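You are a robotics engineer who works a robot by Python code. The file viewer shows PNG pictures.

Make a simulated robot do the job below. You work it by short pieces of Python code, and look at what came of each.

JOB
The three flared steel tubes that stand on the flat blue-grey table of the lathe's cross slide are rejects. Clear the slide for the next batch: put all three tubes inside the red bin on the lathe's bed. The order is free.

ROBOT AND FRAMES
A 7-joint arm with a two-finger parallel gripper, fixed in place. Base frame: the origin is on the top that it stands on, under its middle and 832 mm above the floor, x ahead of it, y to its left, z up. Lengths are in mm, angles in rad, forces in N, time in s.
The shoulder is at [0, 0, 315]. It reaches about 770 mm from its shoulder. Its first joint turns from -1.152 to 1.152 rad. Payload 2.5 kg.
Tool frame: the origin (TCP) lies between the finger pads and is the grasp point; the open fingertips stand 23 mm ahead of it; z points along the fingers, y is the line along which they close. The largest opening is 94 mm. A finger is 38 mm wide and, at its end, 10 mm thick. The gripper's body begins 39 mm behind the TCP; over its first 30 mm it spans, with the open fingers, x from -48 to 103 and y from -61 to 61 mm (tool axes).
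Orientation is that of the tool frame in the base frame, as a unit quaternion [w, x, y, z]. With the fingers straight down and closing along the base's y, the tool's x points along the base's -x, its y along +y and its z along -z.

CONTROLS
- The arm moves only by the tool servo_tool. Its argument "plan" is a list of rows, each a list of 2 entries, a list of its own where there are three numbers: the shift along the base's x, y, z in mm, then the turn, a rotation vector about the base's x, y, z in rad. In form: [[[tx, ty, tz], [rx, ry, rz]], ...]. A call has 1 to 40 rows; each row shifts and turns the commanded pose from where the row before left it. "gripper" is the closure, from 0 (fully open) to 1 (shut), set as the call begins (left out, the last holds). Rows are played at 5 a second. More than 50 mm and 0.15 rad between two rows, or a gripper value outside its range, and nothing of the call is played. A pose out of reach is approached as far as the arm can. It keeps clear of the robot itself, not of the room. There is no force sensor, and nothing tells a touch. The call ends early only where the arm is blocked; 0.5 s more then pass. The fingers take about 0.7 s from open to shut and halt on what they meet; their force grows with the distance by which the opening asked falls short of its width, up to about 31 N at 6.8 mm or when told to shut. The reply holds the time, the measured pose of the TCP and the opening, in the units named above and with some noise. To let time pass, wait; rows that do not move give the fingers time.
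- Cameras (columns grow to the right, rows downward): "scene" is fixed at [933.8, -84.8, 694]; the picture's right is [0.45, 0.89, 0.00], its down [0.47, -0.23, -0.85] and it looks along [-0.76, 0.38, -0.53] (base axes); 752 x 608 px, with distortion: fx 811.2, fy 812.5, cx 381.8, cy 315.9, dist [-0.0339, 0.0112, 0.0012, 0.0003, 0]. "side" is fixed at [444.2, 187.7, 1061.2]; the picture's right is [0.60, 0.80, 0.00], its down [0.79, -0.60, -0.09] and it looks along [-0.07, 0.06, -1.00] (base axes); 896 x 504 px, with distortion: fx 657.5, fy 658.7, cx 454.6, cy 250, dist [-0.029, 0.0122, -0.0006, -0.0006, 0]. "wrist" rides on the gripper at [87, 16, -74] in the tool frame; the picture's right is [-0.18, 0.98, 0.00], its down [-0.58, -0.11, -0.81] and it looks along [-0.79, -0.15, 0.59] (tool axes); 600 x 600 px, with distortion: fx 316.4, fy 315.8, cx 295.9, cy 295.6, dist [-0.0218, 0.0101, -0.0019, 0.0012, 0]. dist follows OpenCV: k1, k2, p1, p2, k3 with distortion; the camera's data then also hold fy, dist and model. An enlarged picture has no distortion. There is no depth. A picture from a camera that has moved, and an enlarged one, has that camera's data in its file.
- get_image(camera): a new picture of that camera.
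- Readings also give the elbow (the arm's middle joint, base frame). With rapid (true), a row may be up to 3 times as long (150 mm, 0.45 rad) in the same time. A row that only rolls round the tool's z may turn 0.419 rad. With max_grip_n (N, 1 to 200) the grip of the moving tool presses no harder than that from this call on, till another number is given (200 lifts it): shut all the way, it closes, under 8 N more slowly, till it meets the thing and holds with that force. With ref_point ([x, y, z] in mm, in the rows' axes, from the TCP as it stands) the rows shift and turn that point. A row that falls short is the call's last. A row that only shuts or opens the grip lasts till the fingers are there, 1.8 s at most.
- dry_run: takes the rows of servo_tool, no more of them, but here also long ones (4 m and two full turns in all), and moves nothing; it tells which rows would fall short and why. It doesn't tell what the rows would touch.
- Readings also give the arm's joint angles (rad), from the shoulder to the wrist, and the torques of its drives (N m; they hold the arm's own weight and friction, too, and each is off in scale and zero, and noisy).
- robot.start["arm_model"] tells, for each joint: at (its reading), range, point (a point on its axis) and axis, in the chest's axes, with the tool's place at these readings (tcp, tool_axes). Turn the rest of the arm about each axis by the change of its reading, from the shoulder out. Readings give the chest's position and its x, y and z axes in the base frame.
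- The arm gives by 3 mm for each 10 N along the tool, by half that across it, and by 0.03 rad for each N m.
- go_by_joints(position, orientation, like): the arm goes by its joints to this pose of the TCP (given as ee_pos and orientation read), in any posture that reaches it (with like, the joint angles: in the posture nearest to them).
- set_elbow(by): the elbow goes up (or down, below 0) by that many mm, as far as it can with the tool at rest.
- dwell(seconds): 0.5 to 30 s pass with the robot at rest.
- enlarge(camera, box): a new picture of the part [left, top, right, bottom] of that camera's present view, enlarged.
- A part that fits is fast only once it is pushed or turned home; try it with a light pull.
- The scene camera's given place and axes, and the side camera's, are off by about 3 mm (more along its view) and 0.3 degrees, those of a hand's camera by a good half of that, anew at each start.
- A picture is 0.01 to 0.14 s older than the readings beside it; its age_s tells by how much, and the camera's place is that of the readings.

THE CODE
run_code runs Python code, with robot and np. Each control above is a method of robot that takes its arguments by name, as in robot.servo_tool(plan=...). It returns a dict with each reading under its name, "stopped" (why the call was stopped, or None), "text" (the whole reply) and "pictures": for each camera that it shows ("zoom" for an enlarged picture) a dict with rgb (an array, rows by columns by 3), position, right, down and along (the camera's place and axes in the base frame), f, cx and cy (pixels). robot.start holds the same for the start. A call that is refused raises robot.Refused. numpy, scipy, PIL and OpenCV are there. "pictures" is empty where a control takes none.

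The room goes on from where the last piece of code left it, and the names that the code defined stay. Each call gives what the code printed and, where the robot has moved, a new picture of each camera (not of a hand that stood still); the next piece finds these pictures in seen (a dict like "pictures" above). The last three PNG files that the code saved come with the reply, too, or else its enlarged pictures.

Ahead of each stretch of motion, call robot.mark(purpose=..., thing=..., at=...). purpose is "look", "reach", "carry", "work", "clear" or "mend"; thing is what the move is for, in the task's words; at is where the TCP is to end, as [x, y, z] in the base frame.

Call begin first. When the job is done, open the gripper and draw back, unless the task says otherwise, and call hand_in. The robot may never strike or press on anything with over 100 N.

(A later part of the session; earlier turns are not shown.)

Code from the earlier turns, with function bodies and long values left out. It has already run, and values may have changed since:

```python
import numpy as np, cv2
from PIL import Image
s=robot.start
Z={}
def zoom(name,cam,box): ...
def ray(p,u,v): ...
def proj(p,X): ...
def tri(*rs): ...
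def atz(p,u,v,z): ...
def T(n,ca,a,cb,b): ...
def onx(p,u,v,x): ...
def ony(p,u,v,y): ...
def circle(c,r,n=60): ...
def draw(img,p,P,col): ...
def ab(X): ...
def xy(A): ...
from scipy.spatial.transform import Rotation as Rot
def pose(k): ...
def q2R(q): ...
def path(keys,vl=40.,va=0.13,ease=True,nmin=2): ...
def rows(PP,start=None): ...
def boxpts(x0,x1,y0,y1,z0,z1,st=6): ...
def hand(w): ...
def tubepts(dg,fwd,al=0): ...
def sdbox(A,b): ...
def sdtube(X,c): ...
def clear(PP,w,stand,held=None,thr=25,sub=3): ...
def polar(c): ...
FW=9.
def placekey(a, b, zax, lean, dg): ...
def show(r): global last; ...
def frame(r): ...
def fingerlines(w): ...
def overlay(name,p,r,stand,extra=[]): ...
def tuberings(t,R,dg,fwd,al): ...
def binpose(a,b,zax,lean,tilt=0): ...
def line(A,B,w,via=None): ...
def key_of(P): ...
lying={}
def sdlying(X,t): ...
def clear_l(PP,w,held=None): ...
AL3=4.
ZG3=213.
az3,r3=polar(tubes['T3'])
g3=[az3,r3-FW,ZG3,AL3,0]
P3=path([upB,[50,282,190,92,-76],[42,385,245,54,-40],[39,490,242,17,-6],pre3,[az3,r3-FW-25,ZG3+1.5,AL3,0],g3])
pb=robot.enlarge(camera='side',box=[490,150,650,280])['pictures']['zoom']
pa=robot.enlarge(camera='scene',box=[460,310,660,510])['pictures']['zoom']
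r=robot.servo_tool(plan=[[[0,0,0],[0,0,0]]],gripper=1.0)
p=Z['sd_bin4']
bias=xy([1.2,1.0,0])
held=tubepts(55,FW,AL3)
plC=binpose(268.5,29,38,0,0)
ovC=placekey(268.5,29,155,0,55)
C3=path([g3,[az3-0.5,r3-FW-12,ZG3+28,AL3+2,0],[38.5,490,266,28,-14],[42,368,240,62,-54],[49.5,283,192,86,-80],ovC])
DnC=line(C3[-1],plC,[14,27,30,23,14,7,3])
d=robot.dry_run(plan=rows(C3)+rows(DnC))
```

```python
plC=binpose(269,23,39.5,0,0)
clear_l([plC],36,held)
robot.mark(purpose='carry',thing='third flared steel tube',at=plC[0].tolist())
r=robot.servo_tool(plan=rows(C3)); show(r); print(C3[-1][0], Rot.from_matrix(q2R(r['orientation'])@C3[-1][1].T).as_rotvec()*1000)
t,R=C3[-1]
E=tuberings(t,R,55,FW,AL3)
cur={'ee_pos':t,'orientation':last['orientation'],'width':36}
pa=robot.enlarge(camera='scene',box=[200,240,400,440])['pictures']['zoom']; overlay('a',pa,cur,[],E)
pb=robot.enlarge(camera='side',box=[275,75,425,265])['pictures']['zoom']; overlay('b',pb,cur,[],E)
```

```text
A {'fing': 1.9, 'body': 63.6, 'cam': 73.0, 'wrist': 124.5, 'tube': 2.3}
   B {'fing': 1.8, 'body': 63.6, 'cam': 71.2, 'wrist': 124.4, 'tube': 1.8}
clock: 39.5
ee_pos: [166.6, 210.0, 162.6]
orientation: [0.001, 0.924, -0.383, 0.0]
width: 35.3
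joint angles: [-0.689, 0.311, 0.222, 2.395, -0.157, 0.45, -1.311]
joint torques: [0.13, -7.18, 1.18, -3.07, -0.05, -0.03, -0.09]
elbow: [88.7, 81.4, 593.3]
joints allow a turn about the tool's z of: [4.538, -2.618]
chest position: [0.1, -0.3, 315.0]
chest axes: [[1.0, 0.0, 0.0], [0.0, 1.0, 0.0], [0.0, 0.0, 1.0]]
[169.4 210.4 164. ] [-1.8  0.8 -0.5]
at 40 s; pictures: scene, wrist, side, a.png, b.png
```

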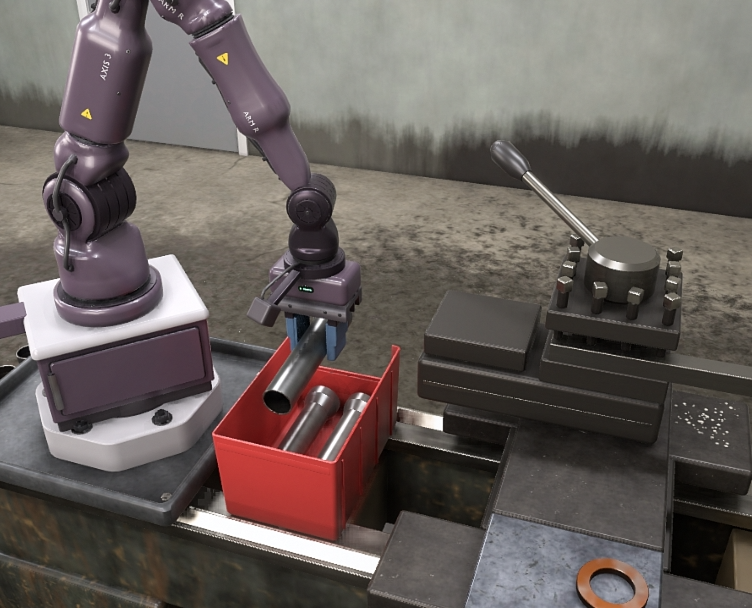

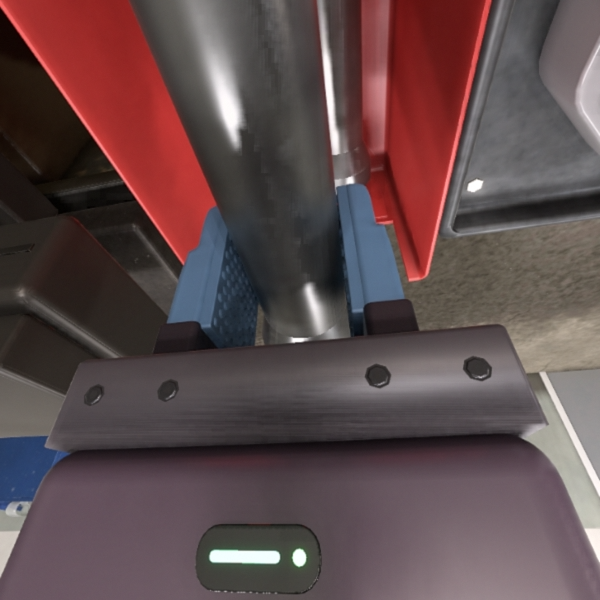

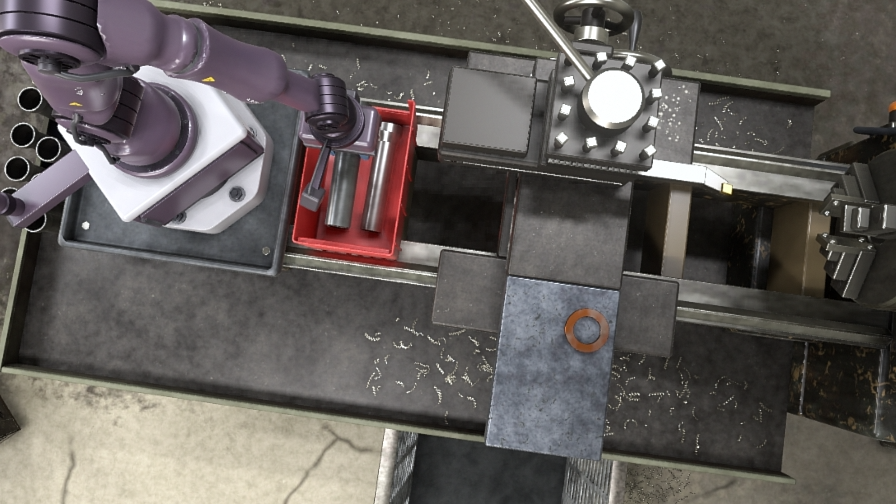

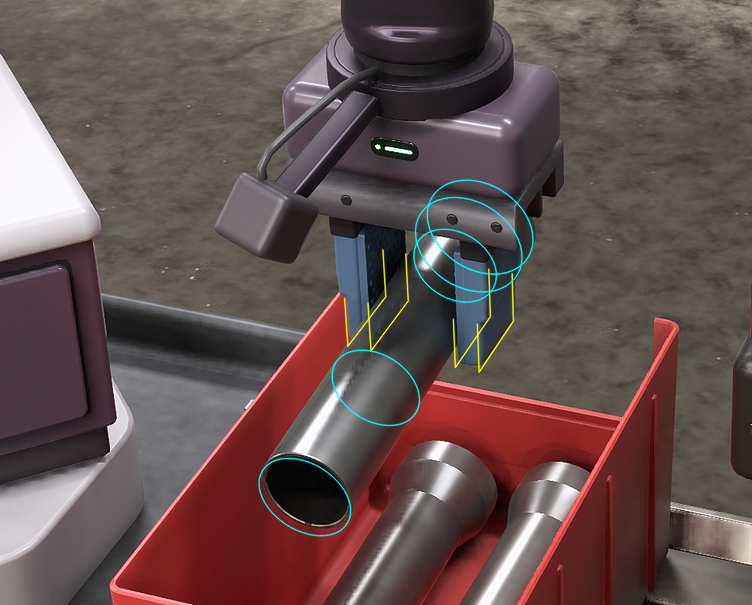

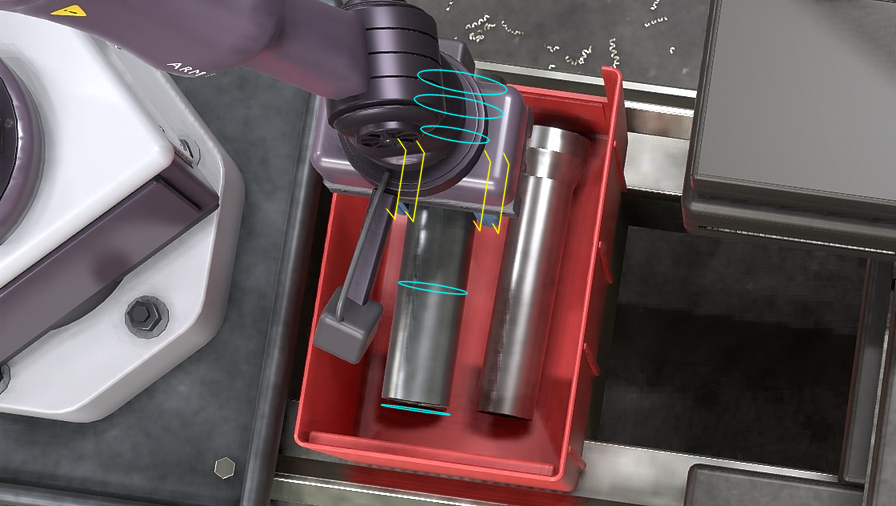

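```python
DnC=line(C3[-1],plC,[14,27,30,23,14,7,3]); clear(DnC,44,[],held,thr=15)
r=robot.servo_tool(plan=rows(DnC)); show(r); print(plC[0], Rot.from_matrix(q2R(r['orientation'])@plC[1].T).as_rotvec()*1000)
```

```text
('tube', 'ledge') 9.5 row 3.7
   ('tube', 'binN') 12.7 row 7.0
clock: 41.3
ee_pos: [174.6, 205.5, 47.8]
orientation: [0.001, 0.923, -0.384, -0.001]
width: 35.3
joint angles: [-0.845, 0.747, 0.024, 2.334, -0.258, 0.065, -1.234]
joint torques: [-0.06, -8.36, 0.5, -1.17, -0.13, 0.01, -0.08]
elbow: [146.8, 168.7, 519.1]
joints allow a turn about the tool's z of: [5.76, -2.793]
chest position: [0.1, -0.3, 315.0]
chest axes: [[1.0, 0.0, 0.0], [0.0, 1.0, 0.0], [0.0, 0.0, 1.0]]
[173.9 206.5  48.5] [-1.1  2.6 -3.1]
at 41 s; pictures: scene, wrist, side
```

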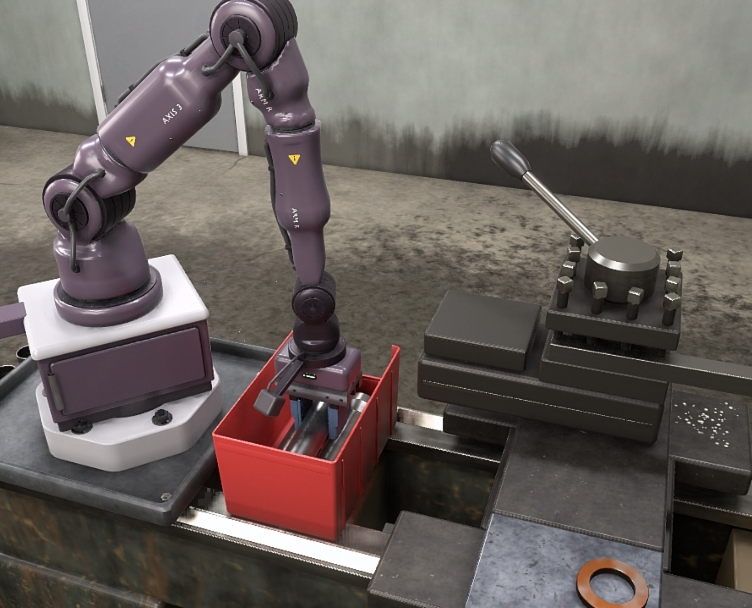

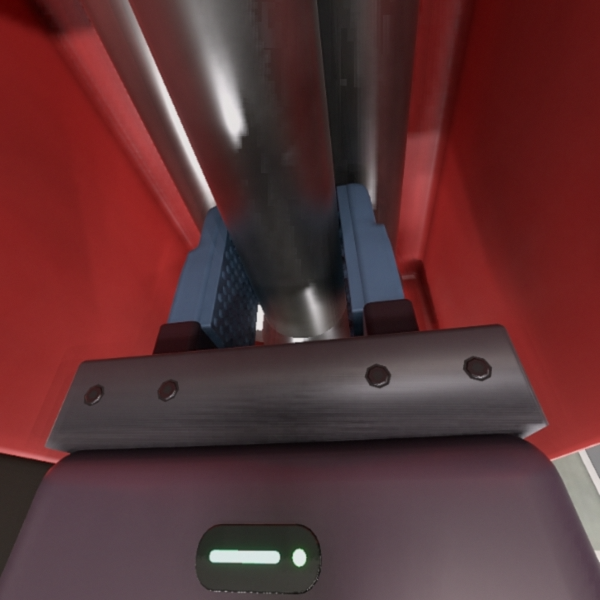

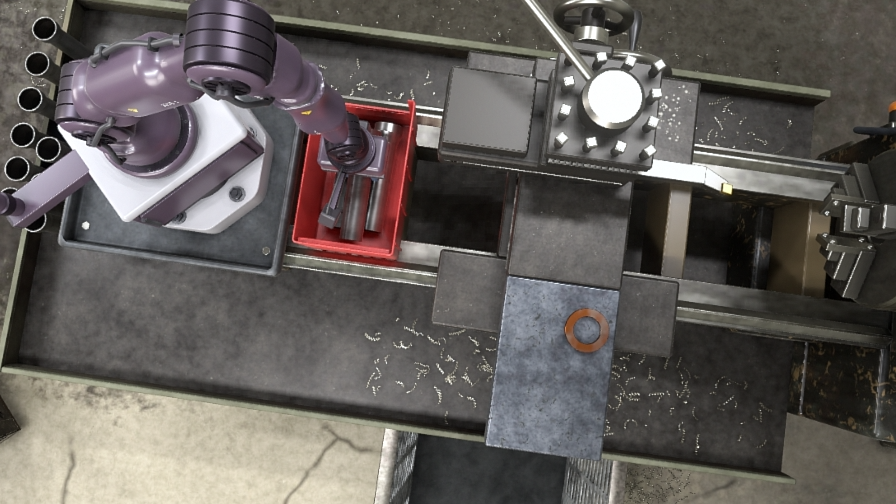

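```python
up1=binpose(269,25,140,0,0); up2=binpose(285,25,250,0,0)
U1=line(plC,up1,[10,24,36,31]); U2=line(up1,up2,[36,38,25,11])
clear(U1,58,[],thr=20); clear(U2,94,[],thr=25)
print(robot.dry_run(plan=rows(U1)+rows(U2))['text'])
robot.mark(purpose='clear',thing='third flared steel tube',at=up2[0].tolist())
r=robot.servo_tool(plan=[[[0,0,0],[0,0,0]]],gripper=0.4); show(r)
r=robot.servo_tool(plan=rows(U1)); show(r)
if r['stopped'] is None:
    r=robot.servo_tool(plan=rows(U2),gripper=0.0); show(r)
```

```text
('cam', 'binN') 17.0 row 0.3
   ('body', 'binL') 18.5 row 1.0
every row is in reach
clock: 41.9
ee_pos: [174.8, 205.6, 47.8]
orientation: [0.0, 0.923, -0.384, 0.0]
width: 56.5
joint angles: [-0.843, 0.747, 0.024, 2.334, -0.258, 0.065, -1.234]
joint torques: [-0.78, -7.93, 0.46, -0.79, -0.06, 0.06, -0.03]
elbow: [146.7, 168.3, 516.0]
joints allow a turn about the tool's z of: [5.76, -2.793]
chest position: [0.1, -0.3, 315.0]
chest axes: [[1.0, 0.0, 0.0], [0.0, 1.0, 0.0], [0.0, 0.0, 1.0]]
clock: 43.3
ee_pos: [173.8, 204.4, 150.0]
orientation: [0.0, 0.923, -0.384, 0.0]
width: 56.5
joint angles: [-0.667, 0.358, 0.213, 2.398, -0.192, 0.4, -1.307]
joint torques: [-0.04, -5.72, 0.97, -2.72, -0.03, 0.06, -0.11]
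elbow: [102.1, 84.9, 587.4]
joints allow a turn about the tool's z of: [4.712, -2.618]
chest position: [0.1, -0.3, 315.0]
chest axes: [[1.0, 0.0, 0.0], [0.0, 1.0, 0.0], [0.0, 0.0, 1.0]]
clock: 44.5
ee_pos: [182.8, 219.0, 258.4]
orientation: [0.001, 0.923, -0.384, -0.001]
width: 93.8
joint angles: [-0.574, 0.065, 0.311, 2.251, -0.028, 0.831, -1.45]
joint torques: [0.07, -5.66, 0.56, -3.83, 0.01, 0.1, -0.1]
elbow: [34.4, 31.2, 614.4]
joints allow a turn about the tool's z of: [4.363, -1.571]
chest position: [0.1, -0.3, 315.0]
chest axes: [[1.0, 0.0, 0.0], [0.0, 1.0, 0.0], [0.0, 0.0, 1.0]]
at 45 s; pictures: scene, wrist, side
```

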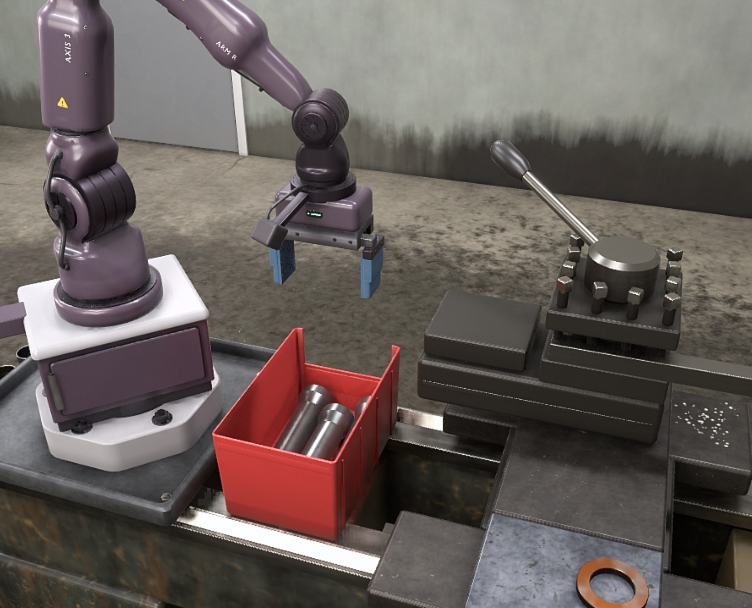

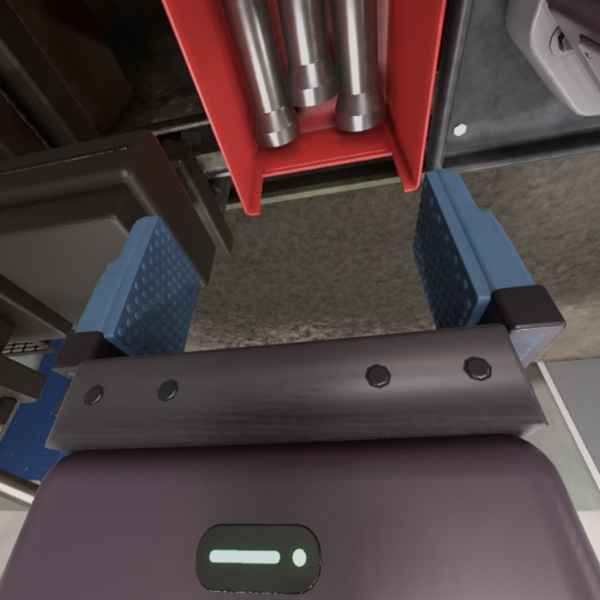

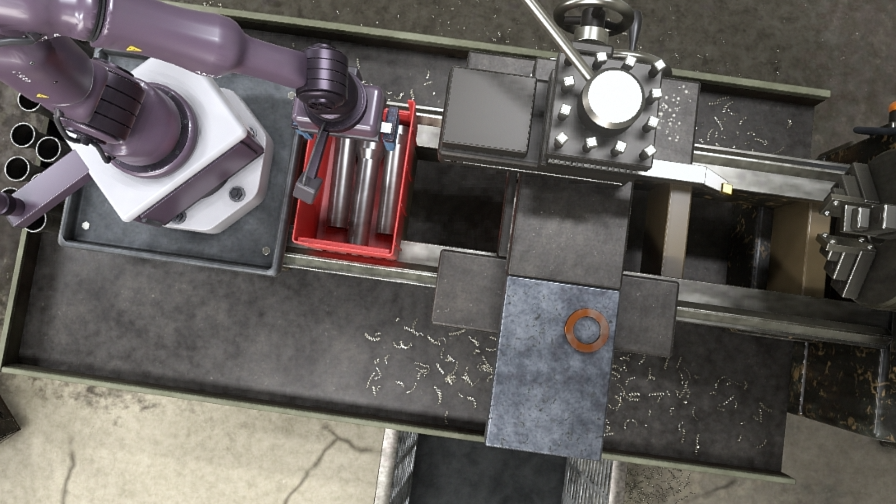

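```python
a=robot.enlarge(camera='side',box=[270,80,450,280])['pictures']['zoom']['rgb']
import time; time.sleep(1.5)
b=robot.enlarge(camera='side',box=[270,80,450,280])['pictures']['zoom']['rgb']
print('change',np.abs(cv2.GaussianBlur(np.float32(a),(9,9),0)-cv2.GaussianBlur(np.float32(b),(9,9),0)).max())
Image.fromarray(np.uint8(b)).save('f1.png')
c=robot.enlarge(camera='scene',box=[190,310,430,560])['pictures']['zoom']['rgb']
Image.fromarray(np.uint8(0.5*np.float32(c)+0.5*np.float32(Z['sc_bin']['rgb']))).save('f2.png')
d=robot.get_image(camera='side')['pictures']['side']['rgb']
Image.fromarray(np.uint8(0.5*np.float32(d)+0.5*np.float32(s['pictures']['side']['rgb']))).save('f3.png')
```

```text
change 1.5143127
at 45 s; pictures: f1.png, f2.png, f3.png
```

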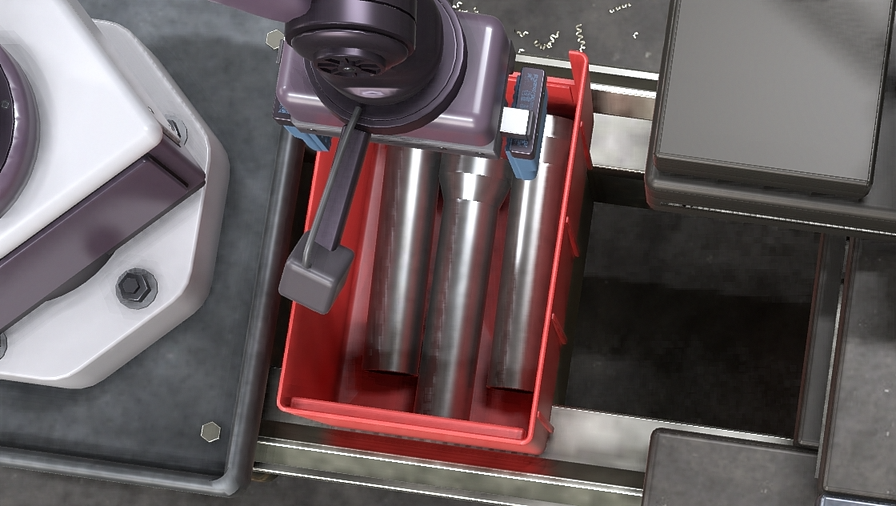

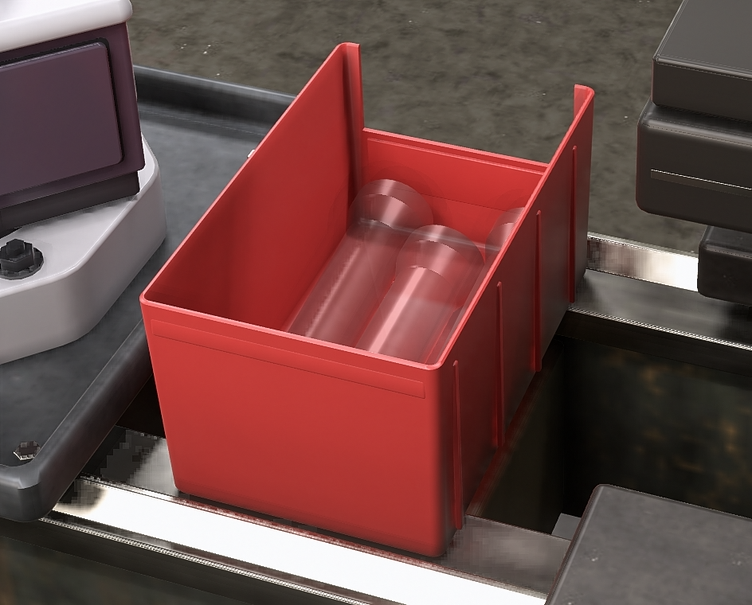

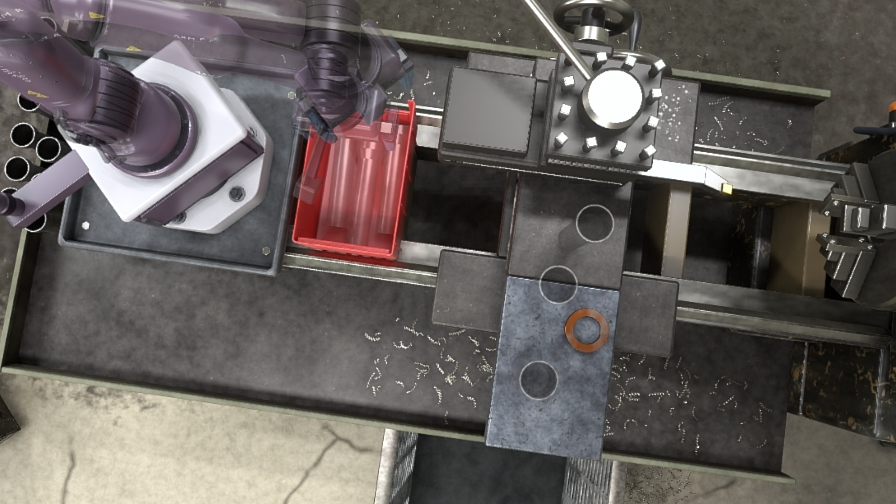

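Request:
hand_in()

```text
Handed in.
```

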